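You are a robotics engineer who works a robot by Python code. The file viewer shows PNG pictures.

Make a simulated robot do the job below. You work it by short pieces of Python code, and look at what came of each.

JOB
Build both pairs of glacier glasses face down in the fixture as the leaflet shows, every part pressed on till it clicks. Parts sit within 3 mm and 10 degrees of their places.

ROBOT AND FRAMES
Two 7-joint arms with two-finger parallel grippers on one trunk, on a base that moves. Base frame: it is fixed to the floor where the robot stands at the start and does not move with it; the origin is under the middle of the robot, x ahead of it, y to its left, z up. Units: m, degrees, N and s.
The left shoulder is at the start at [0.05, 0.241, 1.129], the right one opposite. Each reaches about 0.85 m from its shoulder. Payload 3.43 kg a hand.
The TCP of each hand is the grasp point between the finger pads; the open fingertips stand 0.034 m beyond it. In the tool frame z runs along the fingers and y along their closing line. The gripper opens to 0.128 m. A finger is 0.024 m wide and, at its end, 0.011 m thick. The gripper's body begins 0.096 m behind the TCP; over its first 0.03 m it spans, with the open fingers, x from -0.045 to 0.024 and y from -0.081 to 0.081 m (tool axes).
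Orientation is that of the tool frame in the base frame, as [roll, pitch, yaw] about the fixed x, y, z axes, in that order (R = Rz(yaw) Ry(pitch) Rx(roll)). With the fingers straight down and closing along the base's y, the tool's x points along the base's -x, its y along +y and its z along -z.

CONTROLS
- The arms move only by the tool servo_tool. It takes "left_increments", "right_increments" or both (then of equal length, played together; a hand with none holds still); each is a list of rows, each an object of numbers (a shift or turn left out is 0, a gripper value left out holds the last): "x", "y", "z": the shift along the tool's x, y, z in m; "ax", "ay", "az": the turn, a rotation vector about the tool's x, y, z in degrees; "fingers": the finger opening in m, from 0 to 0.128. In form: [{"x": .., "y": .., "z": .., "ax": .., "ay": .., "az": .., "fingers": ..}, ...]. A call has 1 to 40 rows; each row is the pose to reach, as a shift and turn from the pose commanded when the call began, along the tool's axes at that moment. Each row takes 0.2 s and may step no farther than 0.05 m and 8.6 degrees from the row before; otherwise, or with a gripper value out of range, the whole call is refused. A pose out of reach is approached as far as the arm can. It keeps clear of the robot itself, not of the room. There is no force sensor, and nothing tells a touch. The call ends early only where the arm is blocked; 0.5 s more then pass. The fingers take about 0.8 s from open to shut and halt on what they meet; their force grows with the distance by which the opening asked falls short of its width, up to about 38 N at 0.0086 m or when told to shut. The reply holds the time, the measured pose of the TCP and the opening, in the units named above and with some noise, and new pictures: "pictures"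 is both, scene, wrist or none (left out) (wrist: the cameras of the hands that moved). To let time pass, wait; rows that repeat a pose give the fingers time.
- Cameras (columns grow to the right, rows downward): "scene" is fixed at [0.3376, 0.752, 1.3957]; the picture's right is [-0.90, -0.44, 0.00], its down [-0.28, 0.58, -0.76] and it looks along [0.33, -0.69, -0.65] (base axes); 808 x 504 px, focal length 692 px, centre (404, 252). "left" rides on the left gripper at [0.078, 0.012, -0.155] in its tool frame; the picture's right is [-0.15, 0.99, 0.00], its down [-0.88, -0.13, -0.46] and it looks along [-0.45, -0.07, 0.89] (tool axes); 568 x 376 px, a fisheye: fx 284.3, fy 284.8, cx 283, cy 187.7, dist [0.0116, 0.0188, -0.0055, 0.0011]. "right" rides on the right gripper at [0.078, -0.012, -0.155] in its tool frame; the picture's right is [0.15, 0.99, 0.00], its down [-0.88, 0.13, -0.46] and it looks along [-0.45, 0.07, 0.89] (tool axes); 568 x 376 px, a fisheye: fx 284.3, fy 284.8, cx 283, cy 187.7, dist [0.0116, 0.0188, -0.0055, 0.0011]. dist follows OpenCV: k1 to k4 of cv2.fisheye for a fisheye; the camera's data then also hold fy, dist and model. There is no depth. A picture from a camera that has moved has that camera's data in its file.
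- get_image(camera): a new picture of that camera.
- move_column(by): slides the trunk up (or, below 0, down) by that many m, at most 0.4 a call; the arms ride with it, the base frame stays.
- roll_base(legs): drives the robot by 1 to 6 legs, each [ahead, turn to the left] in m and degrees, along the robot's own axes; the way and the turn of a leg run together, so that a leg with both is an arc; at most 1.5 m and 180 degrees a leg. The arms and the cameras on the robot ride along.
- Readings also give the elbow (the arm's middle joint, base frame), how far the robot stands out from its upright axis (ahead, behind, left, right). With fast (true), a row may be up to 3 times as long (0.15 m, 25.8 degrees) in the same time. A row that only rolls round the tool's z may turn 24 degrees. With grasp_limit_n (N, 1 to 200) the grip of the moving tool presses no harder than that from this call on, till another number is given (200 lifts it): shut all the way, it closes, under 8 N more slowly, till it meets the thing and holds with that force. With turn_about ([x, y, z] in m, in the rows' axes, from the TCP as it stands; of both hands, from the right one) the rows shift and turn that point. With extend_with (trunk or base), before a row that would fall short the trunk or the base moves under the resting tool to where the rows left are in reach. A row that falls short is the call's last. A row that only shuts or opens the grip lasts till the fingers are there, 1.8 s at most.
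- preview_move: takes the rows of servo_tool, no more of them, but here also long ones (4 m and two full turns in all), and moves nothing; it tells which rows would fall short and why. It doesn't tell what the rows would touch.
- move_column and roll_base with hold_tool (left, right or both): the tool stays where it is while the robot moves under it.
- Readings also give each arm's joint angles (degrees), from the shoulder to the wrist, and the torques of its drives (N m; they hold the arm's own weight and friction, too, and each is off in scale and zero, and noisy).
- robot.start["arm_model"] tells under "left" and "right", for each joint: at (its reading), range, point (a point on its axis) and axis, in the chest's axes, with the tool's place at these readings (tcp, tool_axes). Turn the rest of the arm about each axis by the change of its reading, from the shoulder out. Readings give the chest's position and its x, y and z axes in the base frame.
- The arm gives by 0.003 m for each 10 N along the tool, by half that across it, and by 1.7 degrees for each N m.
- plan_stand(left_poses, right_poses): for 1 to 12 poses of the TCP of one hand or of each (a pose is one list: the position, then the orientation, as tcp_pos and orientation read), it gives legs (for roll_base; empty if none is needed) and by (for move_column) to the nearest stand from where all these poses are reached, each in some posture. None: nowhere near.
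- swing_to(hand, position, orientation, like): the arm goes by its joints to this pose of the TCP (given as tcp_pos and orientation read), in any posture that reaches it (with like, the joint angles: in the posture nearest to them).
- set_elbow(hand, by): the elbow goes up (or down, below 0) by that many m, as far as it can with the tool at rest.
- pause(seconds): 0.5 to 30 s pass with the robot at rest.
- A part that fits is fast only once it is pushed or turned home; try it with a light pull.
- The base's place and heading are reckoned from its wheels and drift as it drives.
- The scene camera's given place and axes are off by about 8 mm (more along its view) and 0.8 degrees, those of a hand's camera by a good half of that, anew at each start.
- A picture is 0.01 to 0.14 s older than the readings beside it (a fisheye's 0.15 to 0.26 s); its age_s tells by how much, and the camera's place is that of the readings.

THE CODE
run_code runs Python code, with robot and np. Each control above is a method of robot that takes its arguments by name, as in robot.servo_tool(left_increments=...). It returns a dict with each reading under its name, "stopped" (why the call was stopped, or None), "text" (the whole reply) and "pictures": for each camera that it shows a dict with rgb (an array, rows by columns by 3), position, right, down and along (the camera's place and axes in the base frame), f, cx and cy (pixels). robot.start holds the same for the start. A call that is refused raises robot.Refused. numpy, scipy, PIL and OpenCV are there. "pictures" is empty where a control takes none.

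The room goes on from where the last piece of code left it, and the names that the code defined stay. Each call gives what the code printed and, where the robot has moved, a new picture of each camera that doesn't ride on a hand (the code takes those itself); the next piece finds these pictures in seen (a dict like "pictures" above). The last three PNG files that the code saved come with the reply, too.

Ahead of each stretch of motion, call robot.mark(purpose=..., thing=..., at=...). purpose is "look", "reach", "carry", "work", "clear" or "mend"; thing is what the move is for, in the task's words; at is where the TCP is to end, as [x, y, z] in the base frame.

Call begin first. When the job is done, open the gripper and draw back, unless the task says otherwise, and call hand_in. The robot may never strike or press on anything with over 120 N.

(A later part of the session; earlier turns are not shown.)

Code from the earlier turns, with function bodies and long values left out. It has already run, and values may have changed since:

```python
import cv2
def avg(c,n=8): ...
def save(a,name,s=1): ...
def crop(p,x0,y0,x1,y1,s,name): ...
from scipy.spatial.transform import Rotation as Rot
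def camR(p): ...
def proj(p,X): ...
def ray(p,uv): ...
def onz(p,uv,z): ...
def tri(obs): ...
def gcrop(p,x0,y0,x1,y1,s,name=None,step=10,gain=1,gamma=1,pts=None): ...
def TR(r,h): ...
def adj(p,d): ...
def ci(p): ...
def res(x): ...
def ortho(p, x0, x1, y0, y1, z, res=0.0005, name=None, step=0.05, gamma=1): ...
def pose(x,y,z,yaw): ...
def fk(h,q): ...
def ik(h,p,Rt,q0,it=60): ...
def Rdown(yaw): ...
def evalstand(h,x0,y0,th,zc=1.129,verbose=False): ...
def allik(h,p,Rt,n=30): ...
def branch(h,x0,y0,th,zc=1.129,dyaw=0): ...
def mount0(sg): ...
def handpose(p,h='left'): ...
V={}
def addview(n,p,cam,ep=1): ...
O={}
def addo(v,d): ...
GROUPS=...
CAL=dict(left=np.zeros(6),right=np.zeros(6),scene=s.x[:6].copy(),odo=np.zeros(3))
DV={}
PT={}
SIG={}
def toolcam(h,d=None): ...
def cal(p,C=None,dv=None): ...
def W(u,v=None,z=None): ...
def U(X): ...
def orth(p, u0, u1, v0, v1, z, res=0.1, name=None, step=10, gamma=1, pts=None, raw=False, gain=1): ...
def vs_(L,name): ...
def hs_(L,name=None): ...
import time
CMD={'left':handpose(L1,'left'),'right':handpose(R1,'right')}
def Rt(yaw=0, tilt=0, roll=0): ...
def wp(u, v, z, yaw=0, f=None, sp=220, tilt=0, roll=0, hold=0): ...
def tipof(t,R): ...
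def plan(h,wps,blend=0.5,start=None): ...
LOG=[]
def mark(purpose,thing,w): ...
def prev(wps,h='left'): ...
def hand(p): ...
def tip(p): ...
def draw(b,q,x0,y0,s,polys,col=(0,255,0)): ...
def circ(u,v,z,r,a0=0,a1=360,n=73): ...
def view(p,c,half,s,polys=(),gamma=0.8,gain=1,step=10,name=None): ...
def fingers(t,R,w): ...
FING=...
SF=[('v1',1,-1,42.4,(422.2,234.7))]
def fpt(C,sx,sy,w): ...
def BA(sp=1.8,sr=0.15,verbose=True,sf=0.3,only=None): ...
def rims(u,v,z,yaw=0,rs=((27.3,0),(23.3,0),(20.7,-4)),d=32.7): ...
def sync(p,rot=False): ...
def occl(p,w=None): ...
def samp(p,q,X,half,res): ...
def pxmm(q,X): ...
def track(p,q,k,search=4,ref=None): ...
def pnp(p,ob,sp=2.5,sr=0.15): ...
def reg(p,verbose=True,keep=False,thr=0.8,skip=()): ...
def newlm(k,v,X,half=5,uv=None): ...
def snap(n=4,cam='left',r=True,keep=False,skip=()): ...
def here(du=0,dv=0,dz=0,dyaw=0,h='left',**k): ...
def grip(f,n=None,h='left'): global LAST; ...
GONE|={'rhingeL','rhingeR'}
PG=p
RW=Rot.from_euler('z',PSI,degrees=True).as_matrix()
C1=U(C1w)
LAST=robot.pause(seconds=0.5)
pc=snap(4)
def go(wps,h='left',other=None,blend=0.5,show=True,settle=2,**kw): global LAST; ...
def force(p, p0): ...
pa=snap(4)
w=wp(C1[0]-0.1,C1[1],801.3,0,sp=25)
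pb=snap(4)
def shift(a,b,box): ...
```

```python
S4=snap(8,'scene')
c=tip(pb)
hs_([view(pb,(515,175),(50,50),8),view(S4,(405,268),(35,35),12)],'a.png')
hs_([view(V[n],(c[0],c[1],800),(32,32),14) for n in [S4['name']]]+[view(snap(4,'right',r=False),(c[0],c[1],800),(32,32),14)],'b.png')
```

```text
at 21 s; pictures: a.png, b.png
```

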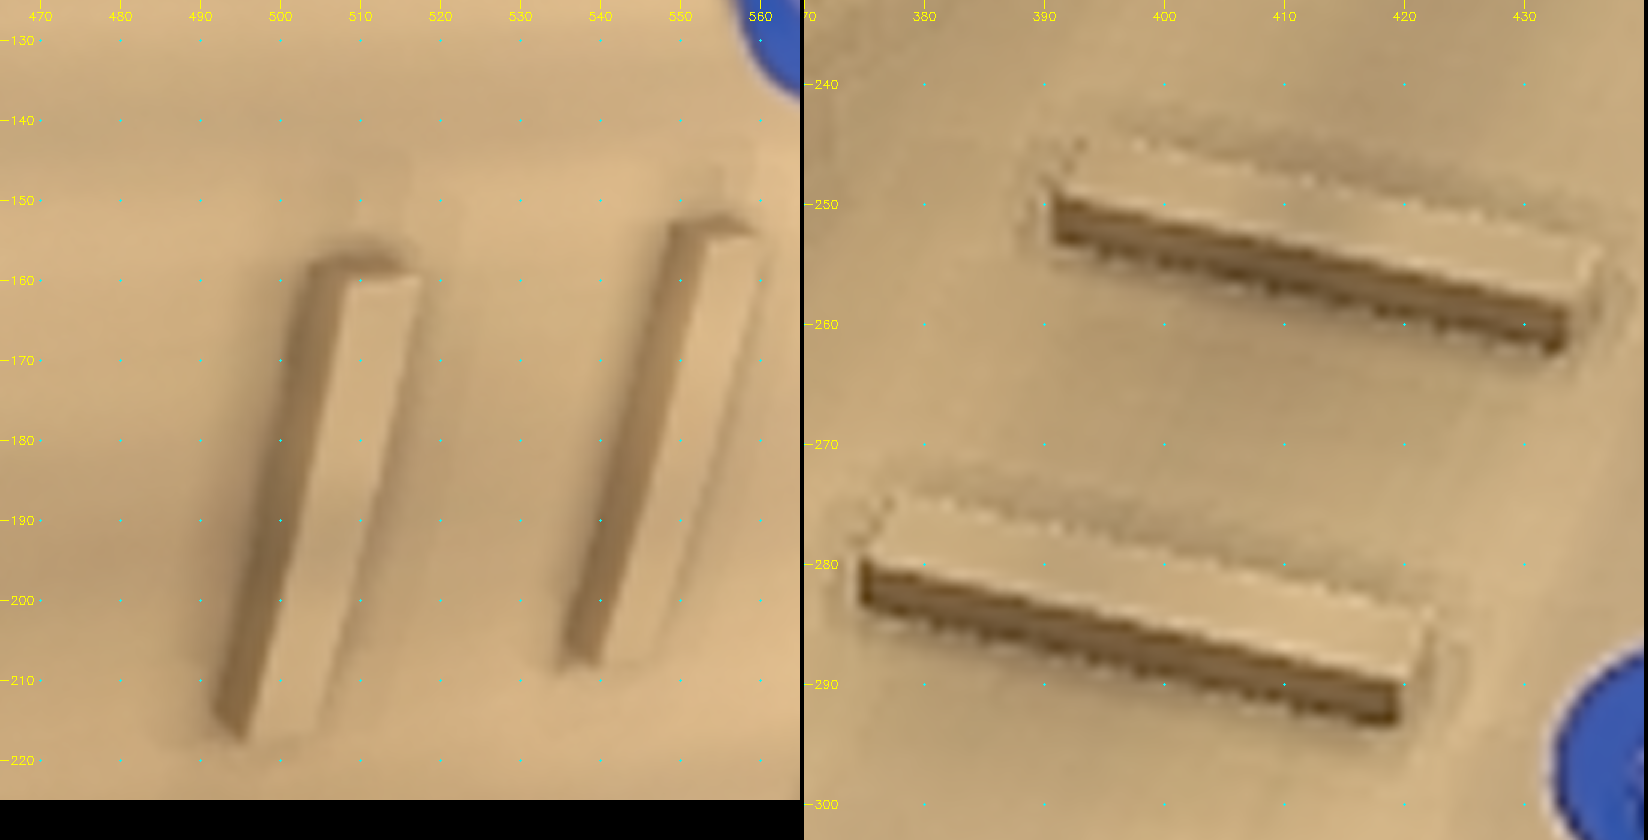

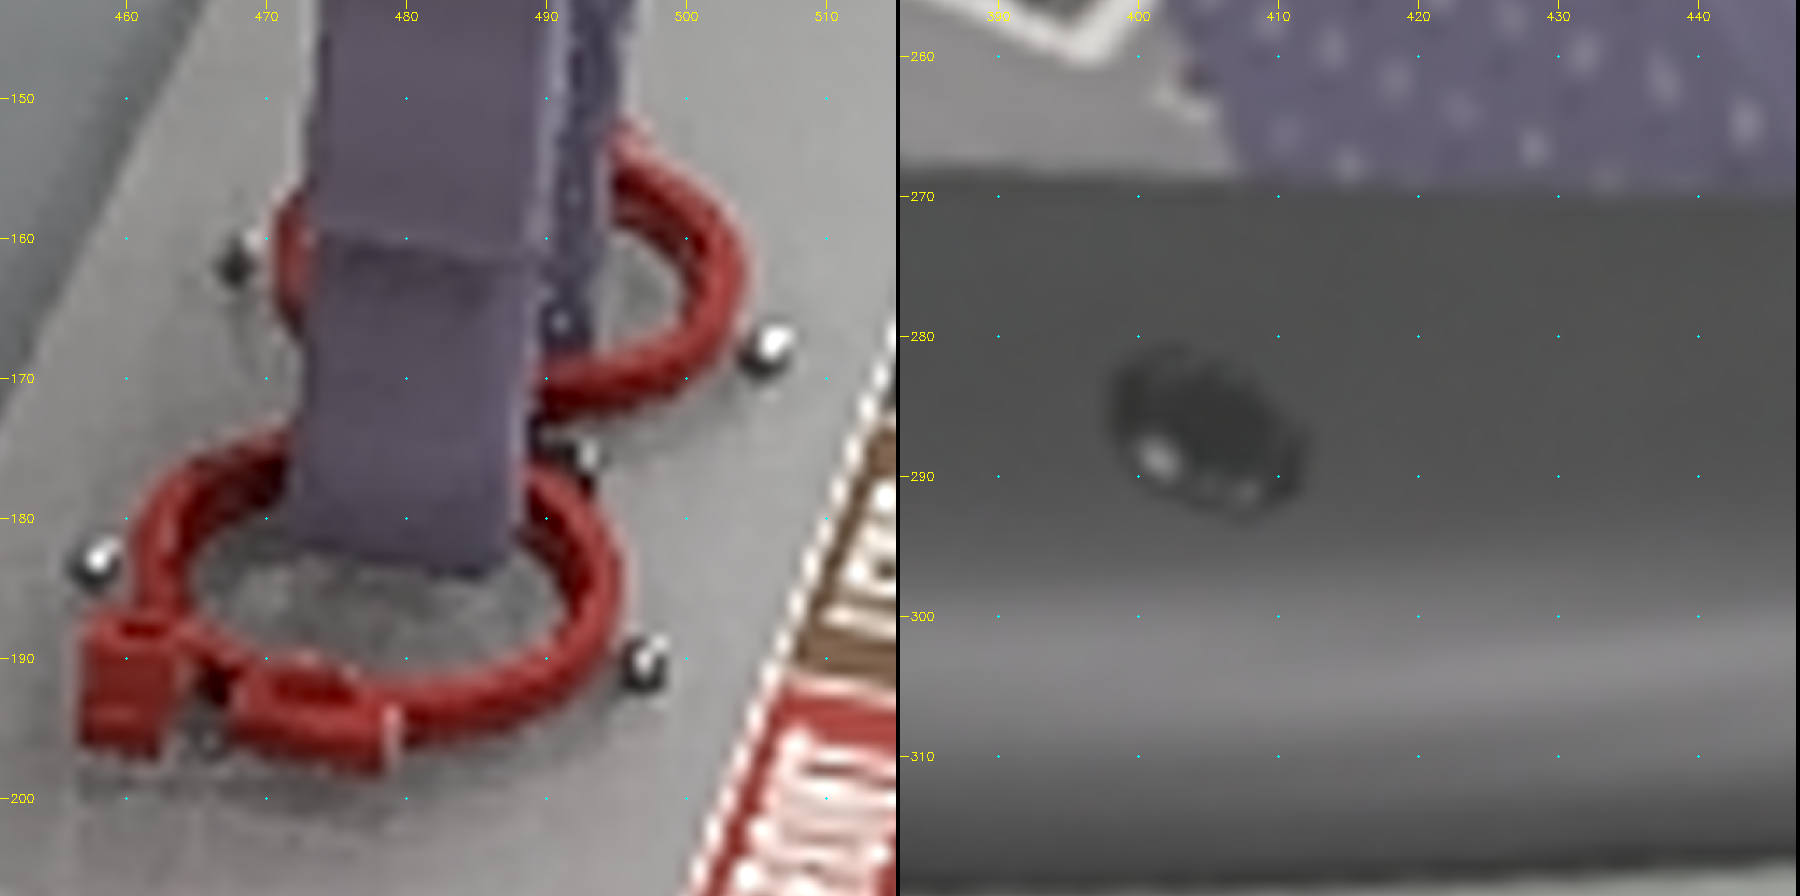

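```python
from scipy.sparse import lil_matrix
LOOSE={'v1','v3','v6','v7','v9','L1','R1'}
SF.clear()
def BA(sp=0.8,sr=0.1,verbose=True,sf=0.3):
    ks=[k for k in O if len(O[k])>=2]; vs=[v for v in V if V[v]['cam']!='scene' and any(v in O[k] for k in ks)]
    for k in ks:
        if k not in PT: PT[k]=tri([(cal(V[v]),uv) for v,uv in O[k].items()])[0]
    idx={v:[i for i,k in enumerate(ks) if v in O[k]] for v in vs+['S']}; UV={v:np.array([O[ks[i]][v] for i in idx[v]]) for v in idx}
    SG={v:np.array([SIG.get((ks[i],v),0.4) for i in idx[v]])[:,None] for v in idx}
    x0=np.r_[CAL['left'],CAL['right'],CAL['scene'],CAL['odo'],CAL['fing'],np.ravel([DV.get(v,np.zeros(6)) for v in vs]),np.ravel([PT[k] for k in ks])*1e3]
    n=24+6*len(vs); PR=np.array([[4,4,4,.3,.3,.3] if v in LOOSE else [sp]*3+[sr]*3 for v in vs])
    def un(x): return dict(left=x[:6],right=x[6:12],scene=x[12:18],odo=x[18:21],fing=x[21:24]),dict(zip(vs,x[24:n].reshape(-1,6))),x[n:].reshape(-1,3)*1e-3
    GI=[[ks.index(k) for k in g if k in ks] for g in GROUPS]; GI=[g for g in GI if len(g)>1]
    def f(x,rep=False):
        C,D,X=un(x); r=[]; Q={}
        for v in idx:
            Q[v]=cal(V[v],C,D.get(v,np.zeros(6))); e=proj(Q[v],X[idx[v]])-UV[v]; r.append((e/SG[v]).ravel())
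            if rep: print(v,len(e),'rms %.2f'%np.sqrt((e**2).mean()),D.get(v,np.zeros(1)).round(2),[(ks[i],tuple(ee.round(1).tolist())) for i,ee in zip(idx[v],e) if np.abs(ee).max()>0.9])
        for g in GI: z=X[g,2]; r.append((z[1:]-z[0])/0.0002)
        TC={h:toolcam(h,C[h]) for h in('left','right')}; E=[]
        for h,sx,sy,w,uv in FING:
            e=proj(TC[h],fpt(C,sx,sy,w))-uv; r.append(e/sf); E.append(e.round(1).tolist())
        for v,sx,sy,w,uv in SF:
            R=camR(Q[v])@camR(TC['left']).T; e=proj(Q['S'],Q[v]['position']+R@(fpt(C,sx,sy,w)-TC['left']['position']))-uv; r.append(e/0.35); E.append(e.round(1).tolist())
        if rep: print('fingers',E)
        r+=[x[:6]/[3,3,4,.4,.4,.4],x[6:12]/[3,3,4,.4,.4,.4],x[12:18]/[10,10,10,.8,.8,.8],x[18:21]/[10,10,1],(x[21:24]-[0,12,34])/[0.7,1,0.4]]
        r.append((x[24:n].reshape(-1,6)/PR).ravel())
        return np.concatenate(r)
    def jac(x):
        f0=f(x); J=np.zeros((len(f0),len(x)))
        for j in range(n):
            y=x.copy(); y[j]+=1e-4; J[:,j]=(f(y)-f0)/1e-4
        for a in range(3):
            y=x.copy(); y[n+a::3]+=1e-4; d=(f(y)-f0)/1e-4; o=0
            for v in idx:
                I=np.repeat(idx[v],2); J[o+np.arange(len(I)),n+3*I+a]=d[o:o+len(I)]; o+=len(I)
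            if a==2:
                for g in GI:
                    for i in g[1:]: J[o,n+3*i+2]=5; J[o,n+3*g[0]+2]=-5; o+=1
        return J
    x=x0
    for it in range(6):
        r=f(x); J=jac(x); w=1/np.sqrt(1+(r/1.5)**2); H=J.T@(J*w[:,None]); dx=np.linalg.solve(H+1e-6*np.eye(len(x)),-J.T@(w*r)); x=x+dx
        if np.abs(dx).max()<0.02: break
    C,D,X=un(x); CAL.update(C); DV.update(D); PT.update(zip(ks,X))
    if verbose:
        f(x,True); print({k:v.round(2) for k,v in CAL.items()}); print('sd left',np.sqrt(np.diag(np.linalg.inv(H)))[:6].round(2))
labs=[k for k in GROUPS[-1] if not k.startswith('fix')]; labs.remove('lab1_3'); GROUPS[-1]=['lab1_3']+labs; GROUPS.append(['fix_nl','fix_fl','fix_fr','fix_nr'])
for n in ['v5','v10','v11','v12']: reg(V[n],keep=True,verbose=False)
addo('v12',dict(railR=(517.8,159.3),railL=(560,154.3),railR2=(508.3,159.9),railL2=(553.2,154.6))); addo('S',dict(railR=(433.6,258.6),railL=(419.5,289.8))); addo('v3',dict(railR=(239.3,129.2),railL=(334.8,116.2),railR2=(224.7,131.5),railL2=(318.6,117.3)))
GONE|={'railR','railL','railR2','railL2'}
t0=time.time(); BA(); print(time.time()-t0)
print({k:U(PT[k]).round(1) for k in ['peg1','peg2','A1','B1','A2','B2','fix_nl','fix_fl','tray_nr','tray_nl','railR','railL','railR2','railL2','rhingeL','rhingeR','lens_b1']})
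for n in ['v5','v10','v11','v12']: print(n,tip(V[n]).round(2),tipof(*handpose(V[n])).round(2))
gcrop(pb,270,10,450,230,7,'a.png');
```

```text
L0 55 rms 0.27 [ 0.78 -0.01  0.03 -0.01  0.01 -0.02] [('rhingeL', (-0.5, 1.2)), ('fix_nl', (-1.3, 0.2))]
R0 34 rms 0.26 [-0.76 -0.42  0.3   0.02 -0.03  0.01] [('rhingeL', (1.0, 0.3))]
L1 75 rms 0.14 [ 3.96 -1.4   0.26 -0.02 -0.08 -0.22] []
R1 64 rms 0.18 [ 2.26  4.14  0.33  0.17 -0.01 -0.16] []
v1 35 rms 0.11 [-1.09  1.39 -1.04  0.11 -0.05 -0.03] []
v3 30 rms 0.13 [ 0.5   0.67 -0.91  0.09 -0.24  0.25] []
v5 20 rms 0.14 [-0.57 -0.2  -0.6  -0.04  0.06  0.1 ] []
v6 53 rms 0.05 [-2.48  2.58 -1.94  0.06  0.04  0.1 ] []
v10 52 rms 0.05 [ 1.09  0.14 -0.24 -0.   -0.01  0.03] []
v11 52 rms 0.05 [-0.28  1.22  0.55 -0.02  0.02  0.  ] []
v12 56 rms 0.06 [-0.04 -1.22 -0.03  0.05 -0.02 -0.05] []
S 38 rms 0.25 [0.] []
fingers [[0.0, 0.1], [0.1, 0.2], [0.1, 0.0], [-0.2, -0.4], [0.1, 0.1], [0.0, -0.1], [-0.2, -0.0], [-0.0, -0.2], [0.1, 0.3]]
{'left': array([ 0.7 , -1.3 ,  3.96,  0.16, -0.21, -0.82]), 'right': array([-2.66,  2.03,  0.01,  0.13, -0.01, -0.09]), 'scene': array([10.03, -3.67,  2.62,  0.71,  0.35, -0.82]), 'odo': array([-4.63, -2.88, -0.2 ]), 'fing': array([ 0.32, 11.4 , 33.98])}
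sd left [0.27 0.47 0.83 0.12 0.07 0.08]
1.825631856918335
{'peg1': array([ 577.6, -218.2,  797.8]), 'peg2': array([ 577.6, -397.5,  797.8]), 'A1': array([ 544.5, -135.3,  796.9]), 'B1': array([ 544.1, -301. ,  797.2]), 'A2': array([ 544.9, -313.6,  797.2]), 'B2': array([ 544.2, -481.3,  797.1]), 'fix_nl': array([ 495.1, -124. ,  796.1]), 'fix_fl': array([ 638.2, -123.8,  796.1]), 'tray_nr': array([472.7, -88.7, 785.7]), 'tray_nl': array([472.5, 310.6, 785.8]), 'railR': array([606.1,  -5.6, 793.9]), 'railL': array([606.2,  60.3, 793.3]), 'railR2': array([606.3, -16.6, 792.6]), 'railL2': array([605.9,  49.3, 792.4]), 'rhingeL': array([654.8,  87.5, 808.1]), 'rhingeR': array([656.1, -45. , 808.2]), 'lens_b1': array([564.9,  63.3, 795.2])}
v5 [636.5   20.91 796.65  -0.04   0.04   0.2 ] [636.85  21.18 796.15   0.02  -0.02   0.29]
v10 [ 587.6  -219.36  801.97   -0.06   -0.04    0.17] [ 587.42 -220.42  801.69   -0.03   -0.04    0.17]
v11 [ 588.75 -218.15  798.66   -0.09    0.05    0.03] [ 587.38 -217.72  798.56   -0.1     0.03    0.04]
v12 [ 587.78 -217.46  801.95   -0.07    0.03    0.16] [ 589.06 -217.54  802.56   -0.1     0.08    0.14]
at 21 s; pictures: a.png
```

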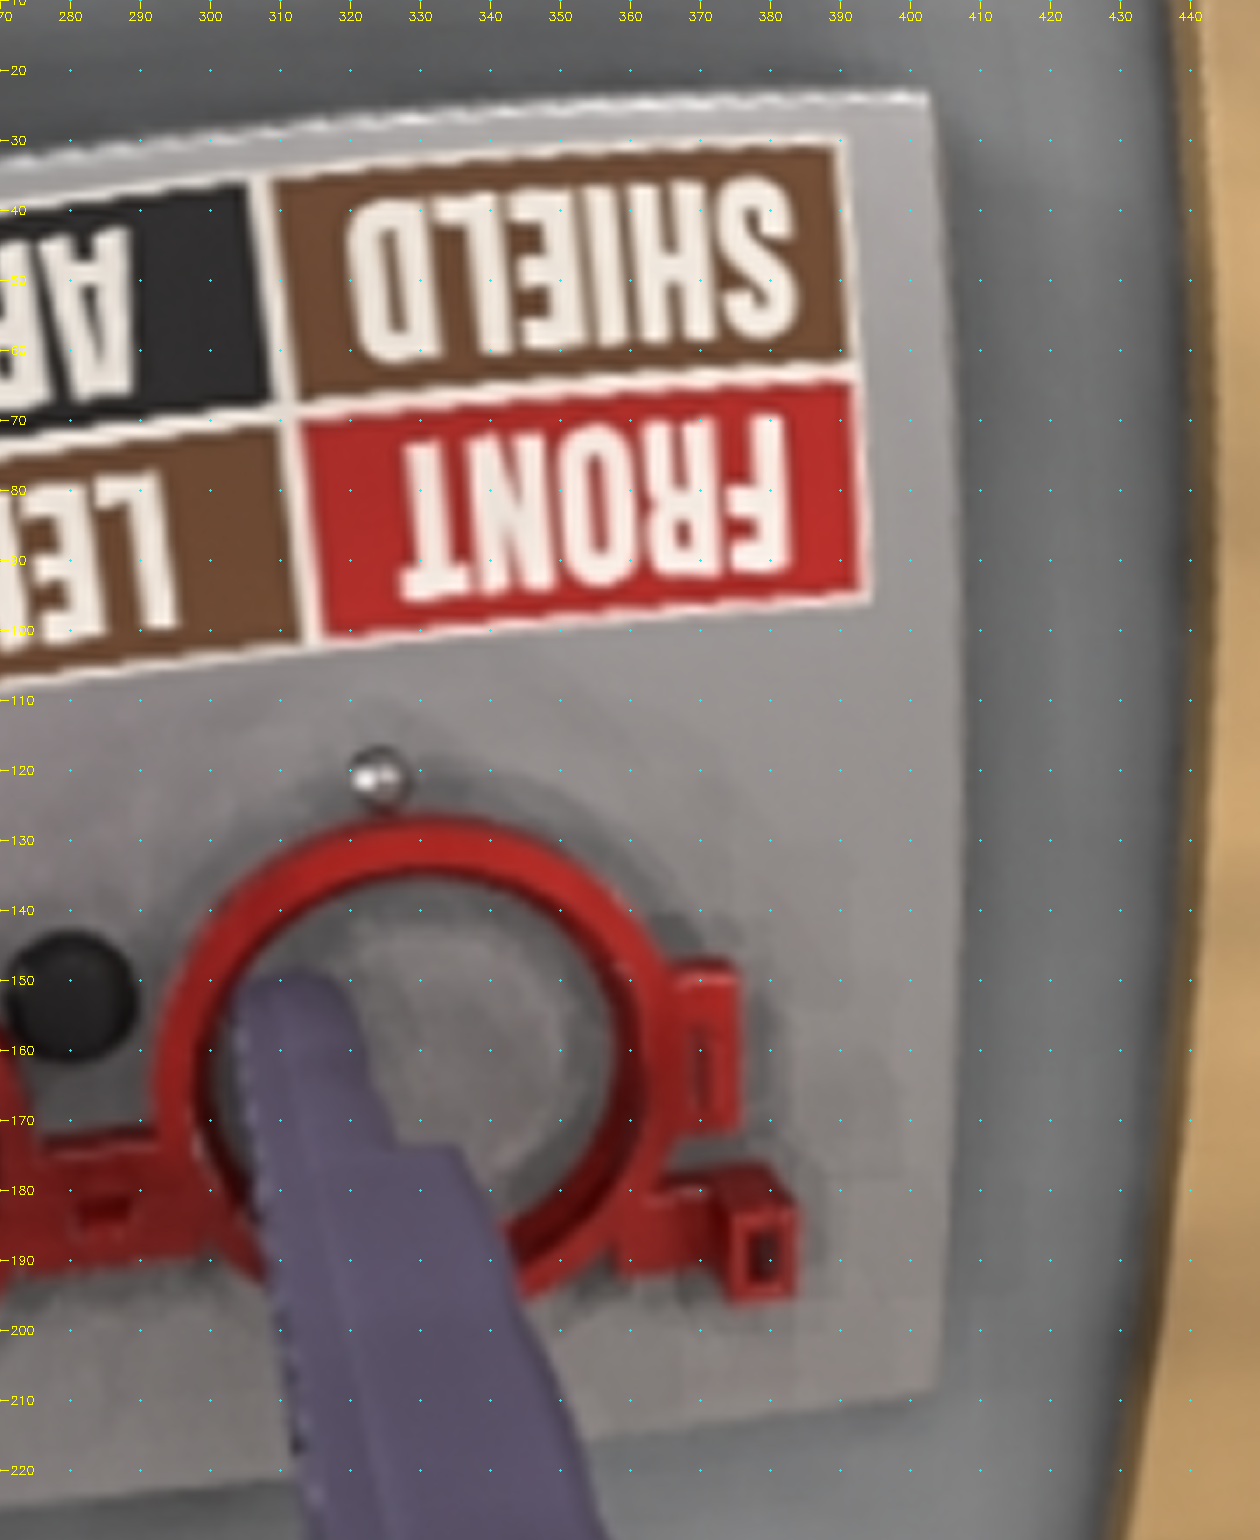

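```python
C1=U(PT['peg1'])+[11.4,-0.1,0]; print(C1)
sync(pb)
w=wp(C1[0],C1[1],785,0,sp=25); mark("work","red front: lift clear and press home",w)
go([wp(C1[0],C1[1],812,0,sp=40),wp(C1[0],C1[1],800,0,sp=30),w],blend=0.2); pa=snap(4); print(force(pa,pc),force(pa,V['v7']),pa['tq'])
print(shift(PG,pa,(188,130,240,220)),shift(PG,pa,(340,120,390,200)))
```

```text
[ 589.0457 -218.3097  797.8154]
t 22.9 rows 10 cmd [ 589.  -218.3  785.    -0. ] read [ 586.6 -217.4  797.5   -0. ] w 0.0302 q [-58, 141, 37, 115, 102, -52, 86] chest 1.1294
v15 reg 52 / 56 rms 0.07 tip [ 588.4  -218.1   798.64   -0.08    0.02    0.01] minus cmd [-0.64  0.21 13.64 -0.08  0.02  0.01]
[  3.4  -6.9 -29.2] [  3.2  -5.5 -26.2] [3.32, 2.97, 0.48, -1.09, -0.79, 2.08, 0.09]
[-0.09  0.3 ] [0.21 0.12]
at 23 s; pictures: scene
```

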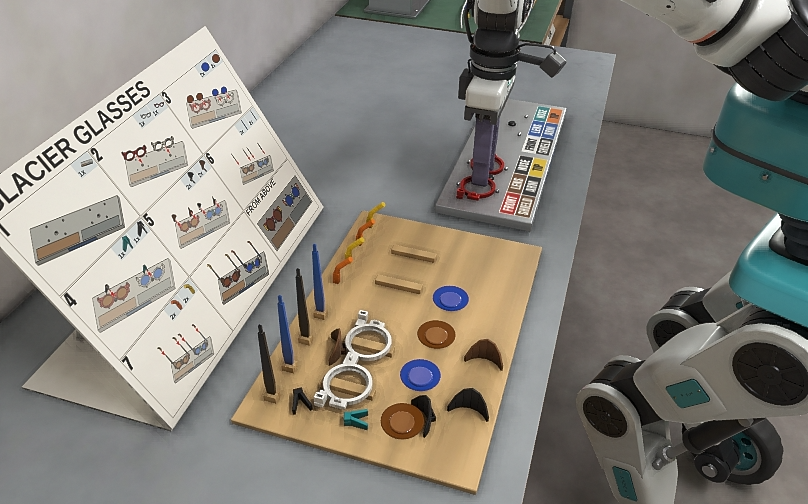

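```python
w=wp(C1[0],C1[1],801.3,0,sp=30); mark("work","red front: light pull",w)
go([w],blend=0.3); pb=snap(4); print(force(pb,pc),force(pb,V['v7']),pb['tq'])
print(shift(PG,pb,(188,130,240,220)),shift(PG,pb,(340,120,390,200)))
vs_([view(x,(283,160),(100,50),7) for x in(pa,pb)],'a.png')
```

```text
t 24.4 rows 7 cmd [ 589.  -218.3  801.3   -0. ] read [ 588.2 -217.3  803.5   -0. ] w 0.0302 q [-57, 141, 37, 115, 103, -53, 85] chest 1.13
v16 reg 53 / 57 rms 0.08 tip [ 590.6  -218.28  803.1    -0.04    0.04    0.22] minus cmd [ 1.55  0.03  1.8  -0.04  0.04  0.22]
[ 0.2 -1.3 -1.3] [-0.   0.1  1.6] [11.9, 3.09, 4.39, -1.25, -0.12, 0.0, 0.11]
[-0.03  0.26] [0.19 0.14]
at 24 s; pictures: scene, a.png
```

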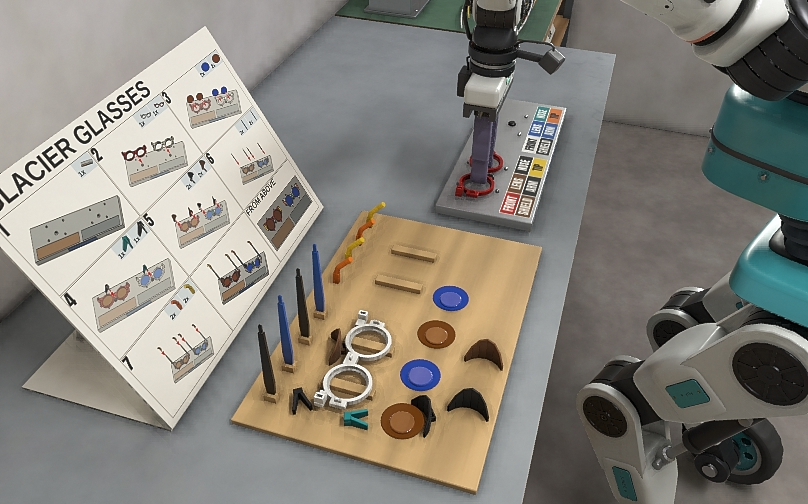

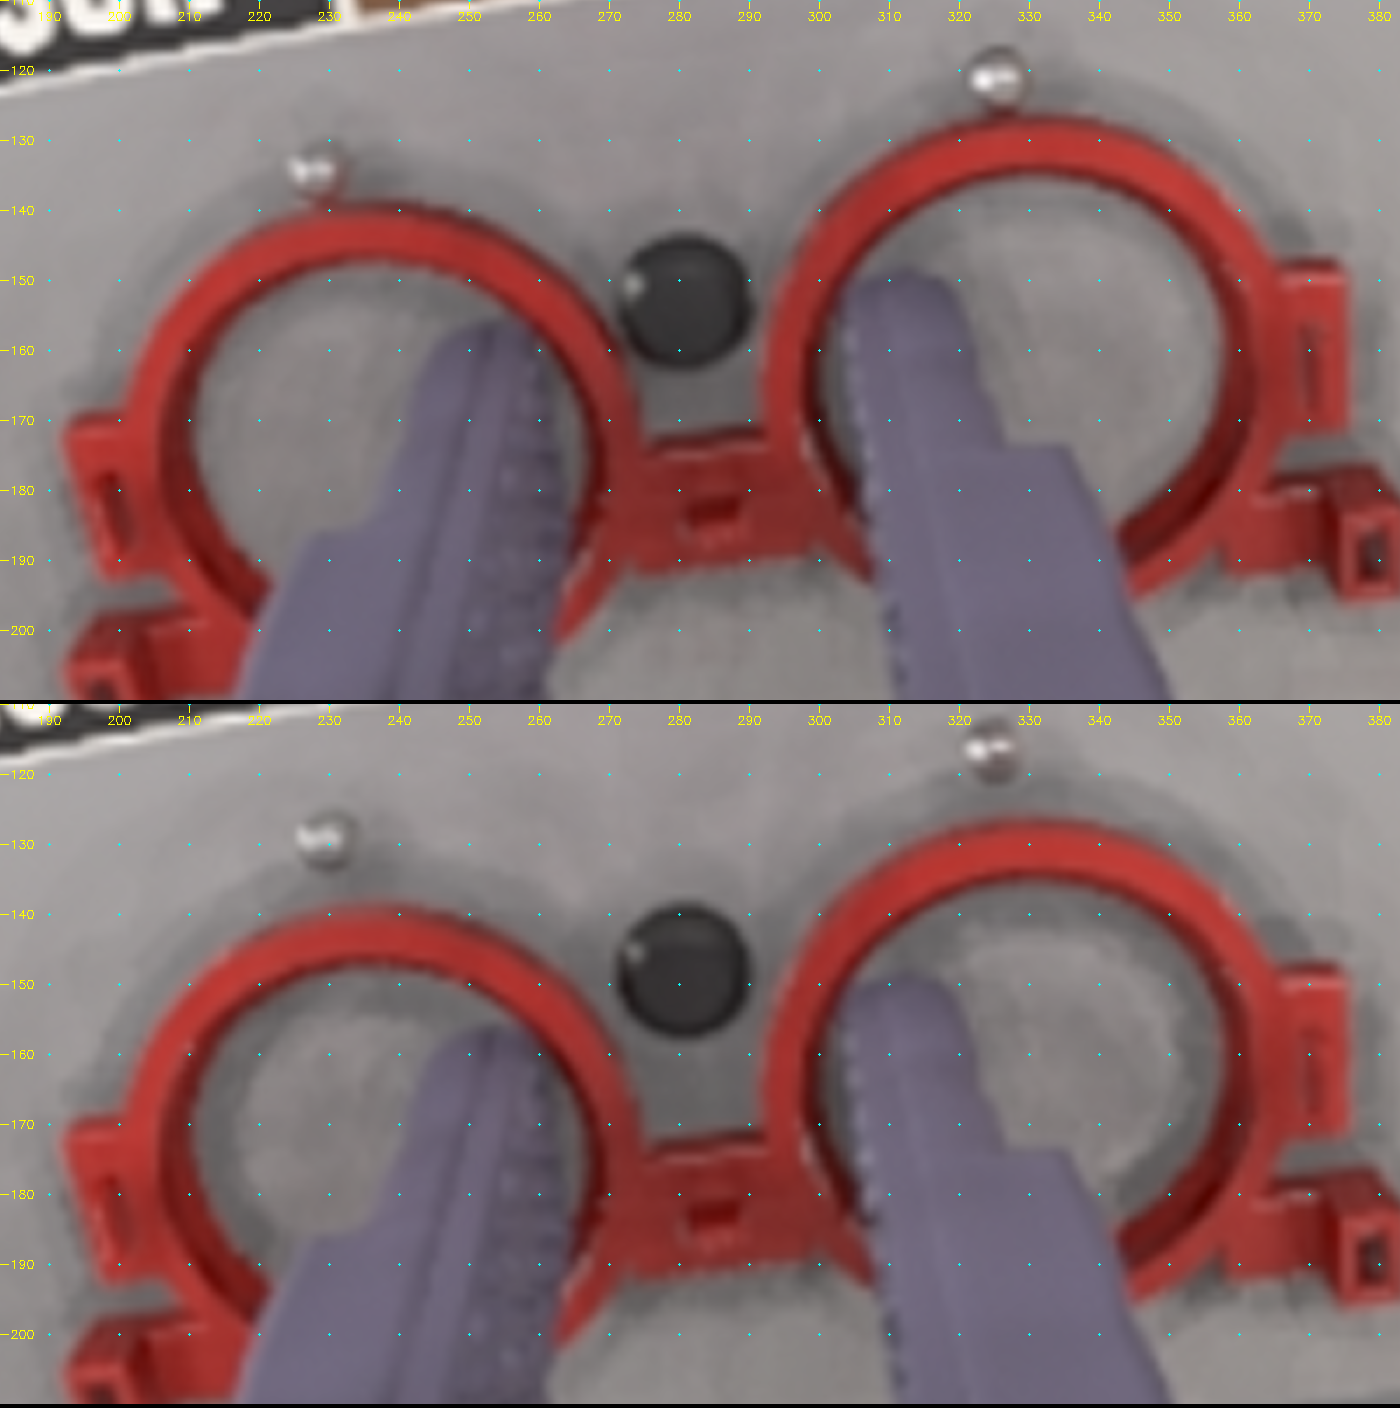

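```python
sync(pb)
w=wp(C1[0],C1[1],801.0,0,sp=20); mark("mend","red front: grip higher",w)
go([wp(C1[0],C1[1],810,0,sp=40),wp(C1[0],C1[1],797.5,0,sp=30)],blend=0.2,settle=0)
grip(36)
go([w],blend=0.2,settle=1); p1=snap(4)
grip(0,30); p2=snap(4)
vs_([view(x,(283,160),(100,50),7) for x in(p1,p2)],'a.png')
```

```text
t 25.6 rows 4 cmd [ 589.  -218.3  797.5   -0. ] read [ 586.3 -218.2  797.5   -0. ] w 0.0302 q [-58, 141, 36, 116, 102, -52, 86] chest 1.1301
t 26.6 w 0.036 
t 27.3 rows 3 cmd [ 589.  -218.3  801.    -0. ] read [ 586.1 -218.1  799.5   -0. ] w 0.036 q [-57, 141, 36, 116, 103, -52, 86] chest 1.13
v17 reg 53 / 57 rms 0.09 tip [ 588.15 -218.52  799.17   -0.06    0.02    0.04] minus cmd [-0.9  -0.21 -1.83 -0.06  0.02  0.04]
t 28.4 w 0.0247 
v18 reg 53 / 57 rms 0.07 tip [ 588.08 -218.58  800.84   -0.08    0.03    0.06] minus cmd [-0.96 -0.27 -0.16 -0.08  0.03  0.06]
at 28 s; pictures: scene, a.png
```

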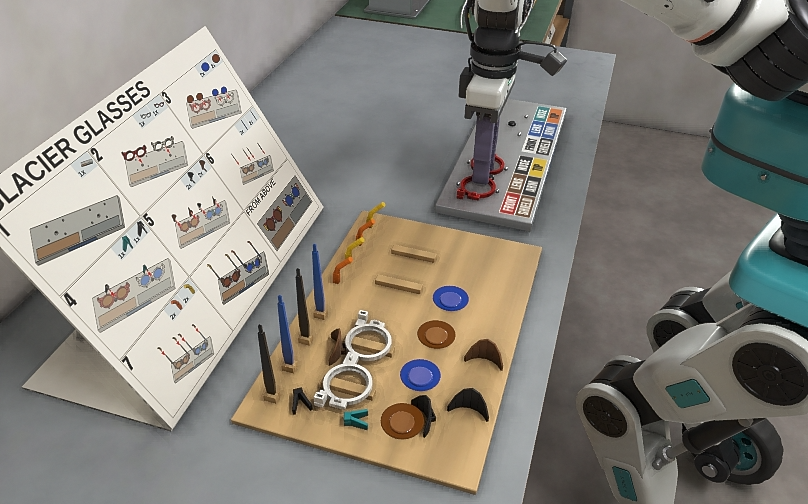

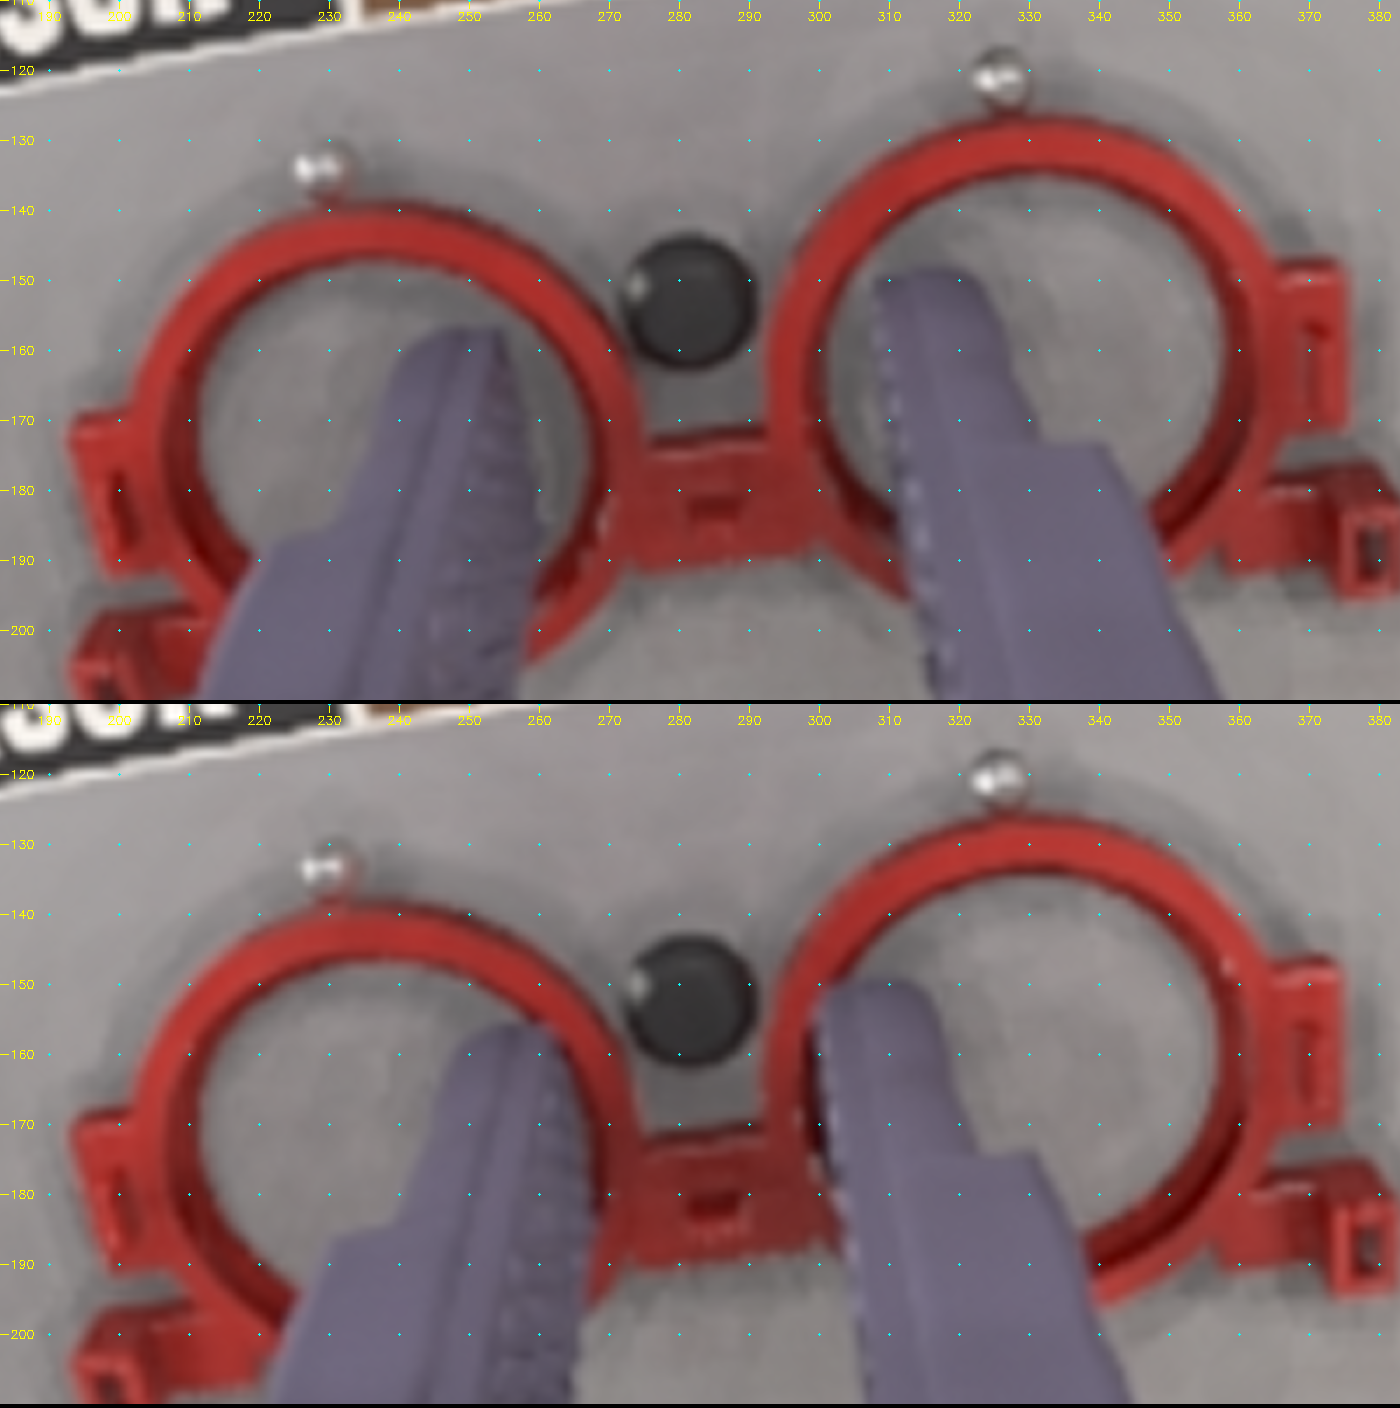

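```python
w=here(dz=-12,sp=25); mark("work","red front: press home",w)
go([w],blend=0.2); pa=snap(4); print(force(pa,pc),force(pa,V['v7']),pa['tq'])
print(shift(p2,pa,(188,130,240,220)),shift(p2,pa,(340,120,390,200)))
```

```text
t 29.7 rows 6 cmd [ 589.  -218.3  789.    -0. ] read [ 586.1 -218.3  799.4   -0. ] w 0.0246 q [-58, 141, 36, 115, 103, -52, 86] chest 1.1289
v19 reg 53 / 57 rms 0.08 tip [ 588.2  -218.67  800.75   -0.08    0.31   -0.01] minus cmd [-0.85 -0.36 11.75 -0.08  0.31 -0.01]
[  1.   -6.  -27.8] [  0.8  -4.6 -24.9] [3.15, 3.35, 0.29, -0.08, -0.34, 1.78, 0.1]
[-0.05 -0.04] [-0.06 -0.19]
at 30 s; pictures: scene
```

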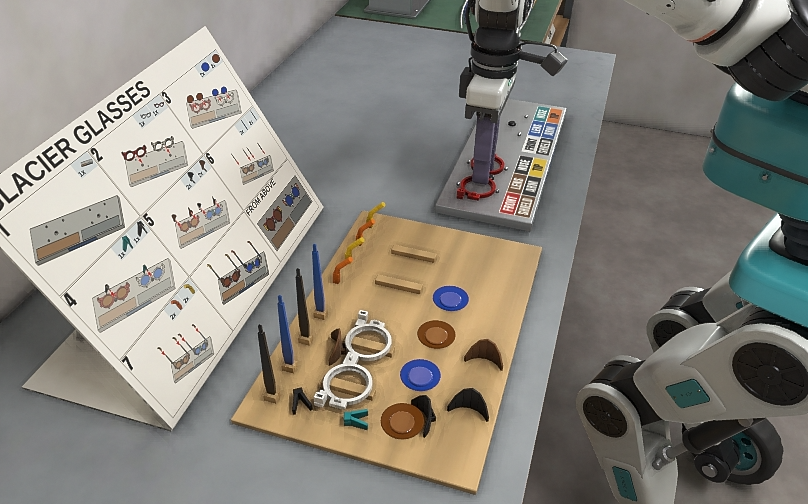

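```python
w=here(dz=14,sp=25); mark("work","red front: light pull",w)
go([w],blend=0.2,grasp_limit_n=1.5,settle=3); pb=snap(4); print(force(pb,pc),force(pb,V['v7']),pb['tq'])
print(shift(p2,pb,(188,130,240,220)),shift(p2,pb,(340,120,390,200)))
vs_([view(x,(283,160),(100,50),7) for x in(pa,pb)],'a.png')
```

```text
t 31.2 rows 7 cmd [ 589.  -218.3  803.    -0. ] read [ 586.7 -218.5  801.7   -0. ] w 0.0255 q [-57, 141, 37, 115, 103, -53, 86] chest 1.1284
v20 reg 53 / 57 rms 0.07 tip [ 589.08 -219.59  803.03   -0.09    0.06   -0.01] minus cmd [ 0.03 -1.28  0.03 -0.09  0.06 -0.01]
[-0.6  0.7  2.4] [-0.8  2.1  5.4] [12.61, 2.33, 4.71, -1.06, 0.02, -0.14, 0.07]
[-0.29  0.3 ] [0.24 0.12]
at 31 s; pictures: scene, a.png
```

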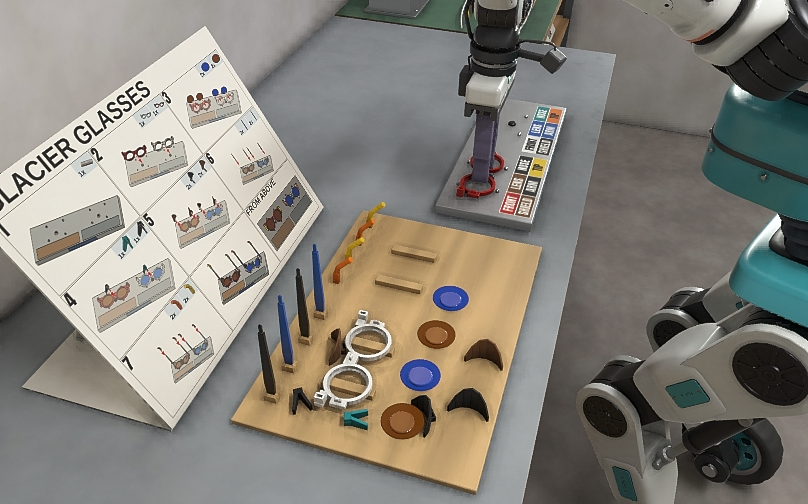

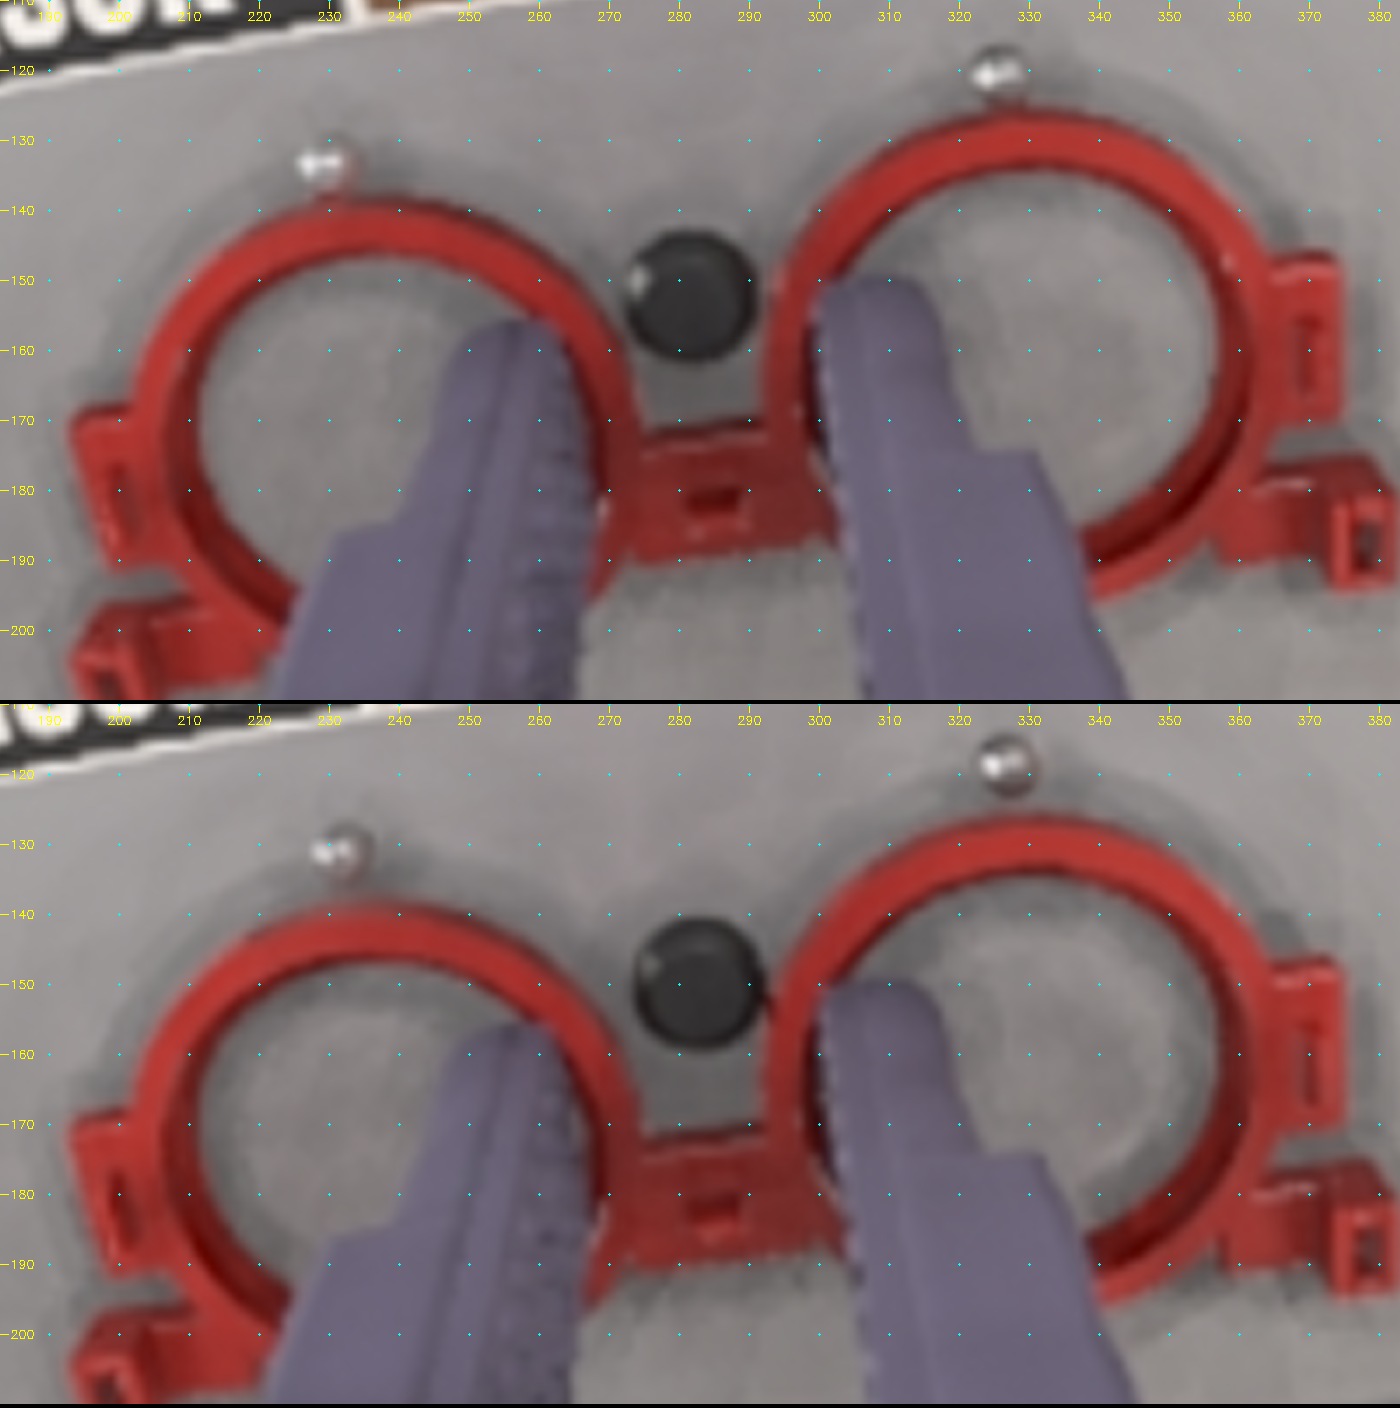

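```python
sync(pb)
w=wp(C1[0],C1[1]+0.2,799,0,sp=15); mark("carry","red front",w)
go([w],blend=0.2,settle=1)
w=here(dz=20); mark("clear","red front",w)
grip(42,38)
for k in ['whingeL','whingeR']: print(U(PT[k]))
hw=(U(PT['whingeL'])+U(PT['whingeR']))/2
WF=np.array([hw[0]-18.6,hw[1]])
prev([here(dz=40),wp(WF[0],WF[1],850),wp(WF[0],WF[1],797),wp(WF[0],WF[1],850),wp(589,-397,830),wp(589,-397,790),wp(607,-463,800),wp(607,-463,950)])
for qq in [LAST['left_joint angles'],[80,57,-90,114,82,-85,75],[70,83,-71,61,88,-88,-6]]: print(fk('left',qq)[2][3])
```

```text
t 32.1 rows 4 cmd [ 589.  -218.1  799.    -0. ] read [ 587.  -216.6  799.5   -0. ] w 0.0255 q [-57, 141, 36, 116, 103, -52, 86] chest 1.1285
t 33.0 w 0.0419 
[655.1479 267.2593 808.1319]
[655.589  135.2232 808.1375]
left hand would fall short: row 5, 6, 7, 8 (row 5: joint 1, 2 at its end (1 is at the shoulder); short by 0.1 m and 0.0 degrees; another posture of the arm reaches the last pose; with extend_with the robot looks for a place from which the rows are in reach)
[0.2682 0.4266 0.1203]
[ 0.2327  0.4903 -0.0322]
[ 0.1053  0.5465 -0.0132]
at 33 s; pictures: scene
```

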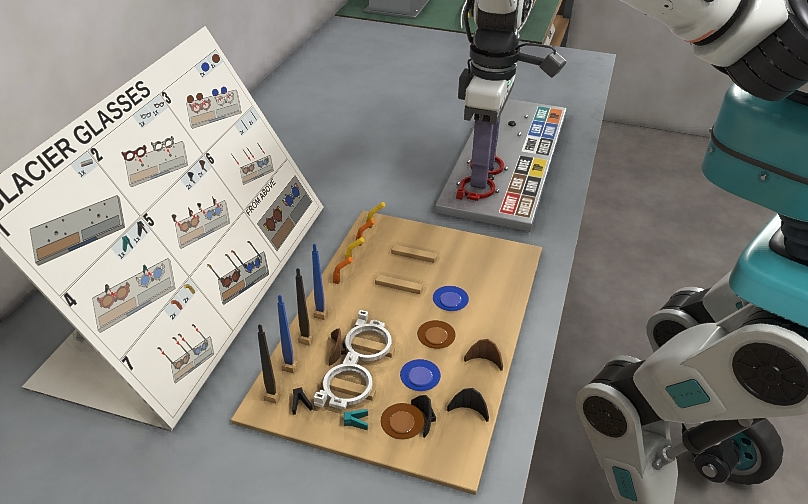

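```python
def chestT(): return np.array(LAST['chest position']),np.array(LAST['chest axes']).T
def ikw(w,q0,it=60):
    c,Rc=chestT(); return ik('left',Rc.T@(w['t']-c),Rc.T@w['R'],q0,it)
def sim(qa,qb):
    c,Rc=chestT()
    for a in np.linspace(0,1,6):
        t,R,pts,_=fk('left',np.array(qa)*(1-a)+a*np.array(qb)); print('  ',tipof(c+Rc@t,Rc@R).round(0),U(c+Rc@pts[3]).round(0))
qa=ikw(wp(620,60,890),[-20.6,83.4,19.9,113.1,84.2,-91.8,46.0],8)[0]; print(qa.round(0))
qb=ikw(wp(WF[0],WF[1],890),[70,90,-70,85,88,-88,10])[0]; print(qb.round(0))
sim(qa,qb); print(); sim(LAST['left_joint angles'],qb)
```

```text
[ -19.   73.   38.  114.   82. -112.   40.]
[ 46. 112. -57.  94. 105. -80.  11.]
   [620.  60. 890.  -0.  -0.  -0.] [ 393.  223. 1048.]
   [638.  35. 889.  -9.  -1.   0.] [ 419.  218. 1083.]
   [651.  41. 889. -14.  -3.  -1.] [ 426.  218. 1123.]
   [658.  75. 891. -13.  -3.  -2.] [ 415.  222. 1161.]
   [656. 132. 894.  -8.  -2.  -2.] [ 385.  231. 1191.]
   [637. 201. 890.  -0.  -0.  -0.] [ 342.  241. 1206.]

   [ 587. -217.  798.   -0.    0.   -0.] [ 550.   20. 1249.]
   [689. -92. 868.   2.  10.  -8.] [ 501.   76. 1297.]
   [722.  34. 929.   5.  14. -12.] [ 443.  132. 1312.]
   [704. 135. 950.   8.  12. -12.] [ 392.  181. 1295.]
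   [668. 191. 930.   7.   6.  -7.] [ 356.  219. 1256.]
   [637. 201. 890.  -0.  -0.  -0.] [ 342.  241. 1206.]
at 33 s; pictures: none, as the robot has not moved
```

```python
wend=wp(WF[0],WF[1],885)
mark("clear","red front",here(dz=25))
mark("reach","white front",wend)
go([here(dz=22,sp=80),wp(600,-120,870),wp(620,60,890)],settle=0)
qb=ikw(wend,[65,95,-68,90,90,-85,10],5)[0]; print(qb.round(0)); sim(LAST['left_joint angles'],qb)
```

```text
t 35.7 rows 11 cmd [620.  60. 890.  -0.] read [615.7  61.9 890.9  -0.1] w 0.0419 q [-26, 74, 43, 115, 83, -111, 40] chest 1.1282
[ 65. 109. -69.  94.  97. -87.  13.]
   [616.  62. 890.  -0.   0.   0.] [ 387.  228. 1056.]
   [639.  35. 892.  -9.  -1.  -0.] [ 418.  219. 1083.]
   [657.  42. 898. -13.  -1.  -2.] [ 428.  217. 1119.]
   [667.  81. 904. -12.  -1.  -4.] [ 415.  223. 1152.]
   [662. 140. 904.  -7.  -1.  -4.] [ 383.  235. 1171.]
   [637. 201. 885.   0.   0.  -0.] [ 340.  249. 1169.]
at 36 s; pictures: scene
```

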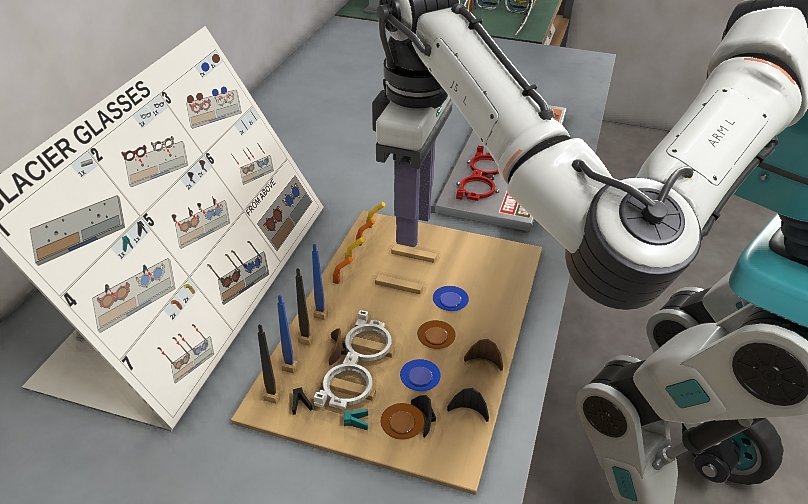

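```python
def swing(w,like):
    global LAST
    LAST=r=robot.swing_to(hand='left',position=[float(x) for x in w['t']],orientation=[float(x) for x in Rot.from_matrix(w['R']).as_euler('xyz',degrees=True)],like=[float(x) for x in like])
    CMD['left']=(w['t'],w['R']); LOG.append(r); print(r['t'],r['stopped'],tipof(*TR(r,'left')).round(1),r['left_joint angles'],r['chest position']); return r
swing(wend,qb)
p=snap(6,keep=True); LOOSE.add(p['name']); save(p['rgb'],'a.png',3)
prev([wp(WF[0],WF[1],797),wp(WF[0],WF[1],850),wp(589,-397,830),wp(589,-397,790),wp(607,-463,800),wp(607,-463,950)])
```

```text
39.4 None [636.6 200.8 884.   -0.    0.1  -0.1] [62.5, 109.0, -67.5, 94.6, 98.2, -85.6, 12.9] [0.1573, -0.2274, 1.1285]
v21 reg 15 / 16 rms 0.26 tip [638.92 200.4  885.4    0.02   0.05   0.03] minus cmd [ 2.15 -0.84  0.4   0.02  0.05  0.03]
every row is in reach
at 39 s; pictures: scene, a.png
```

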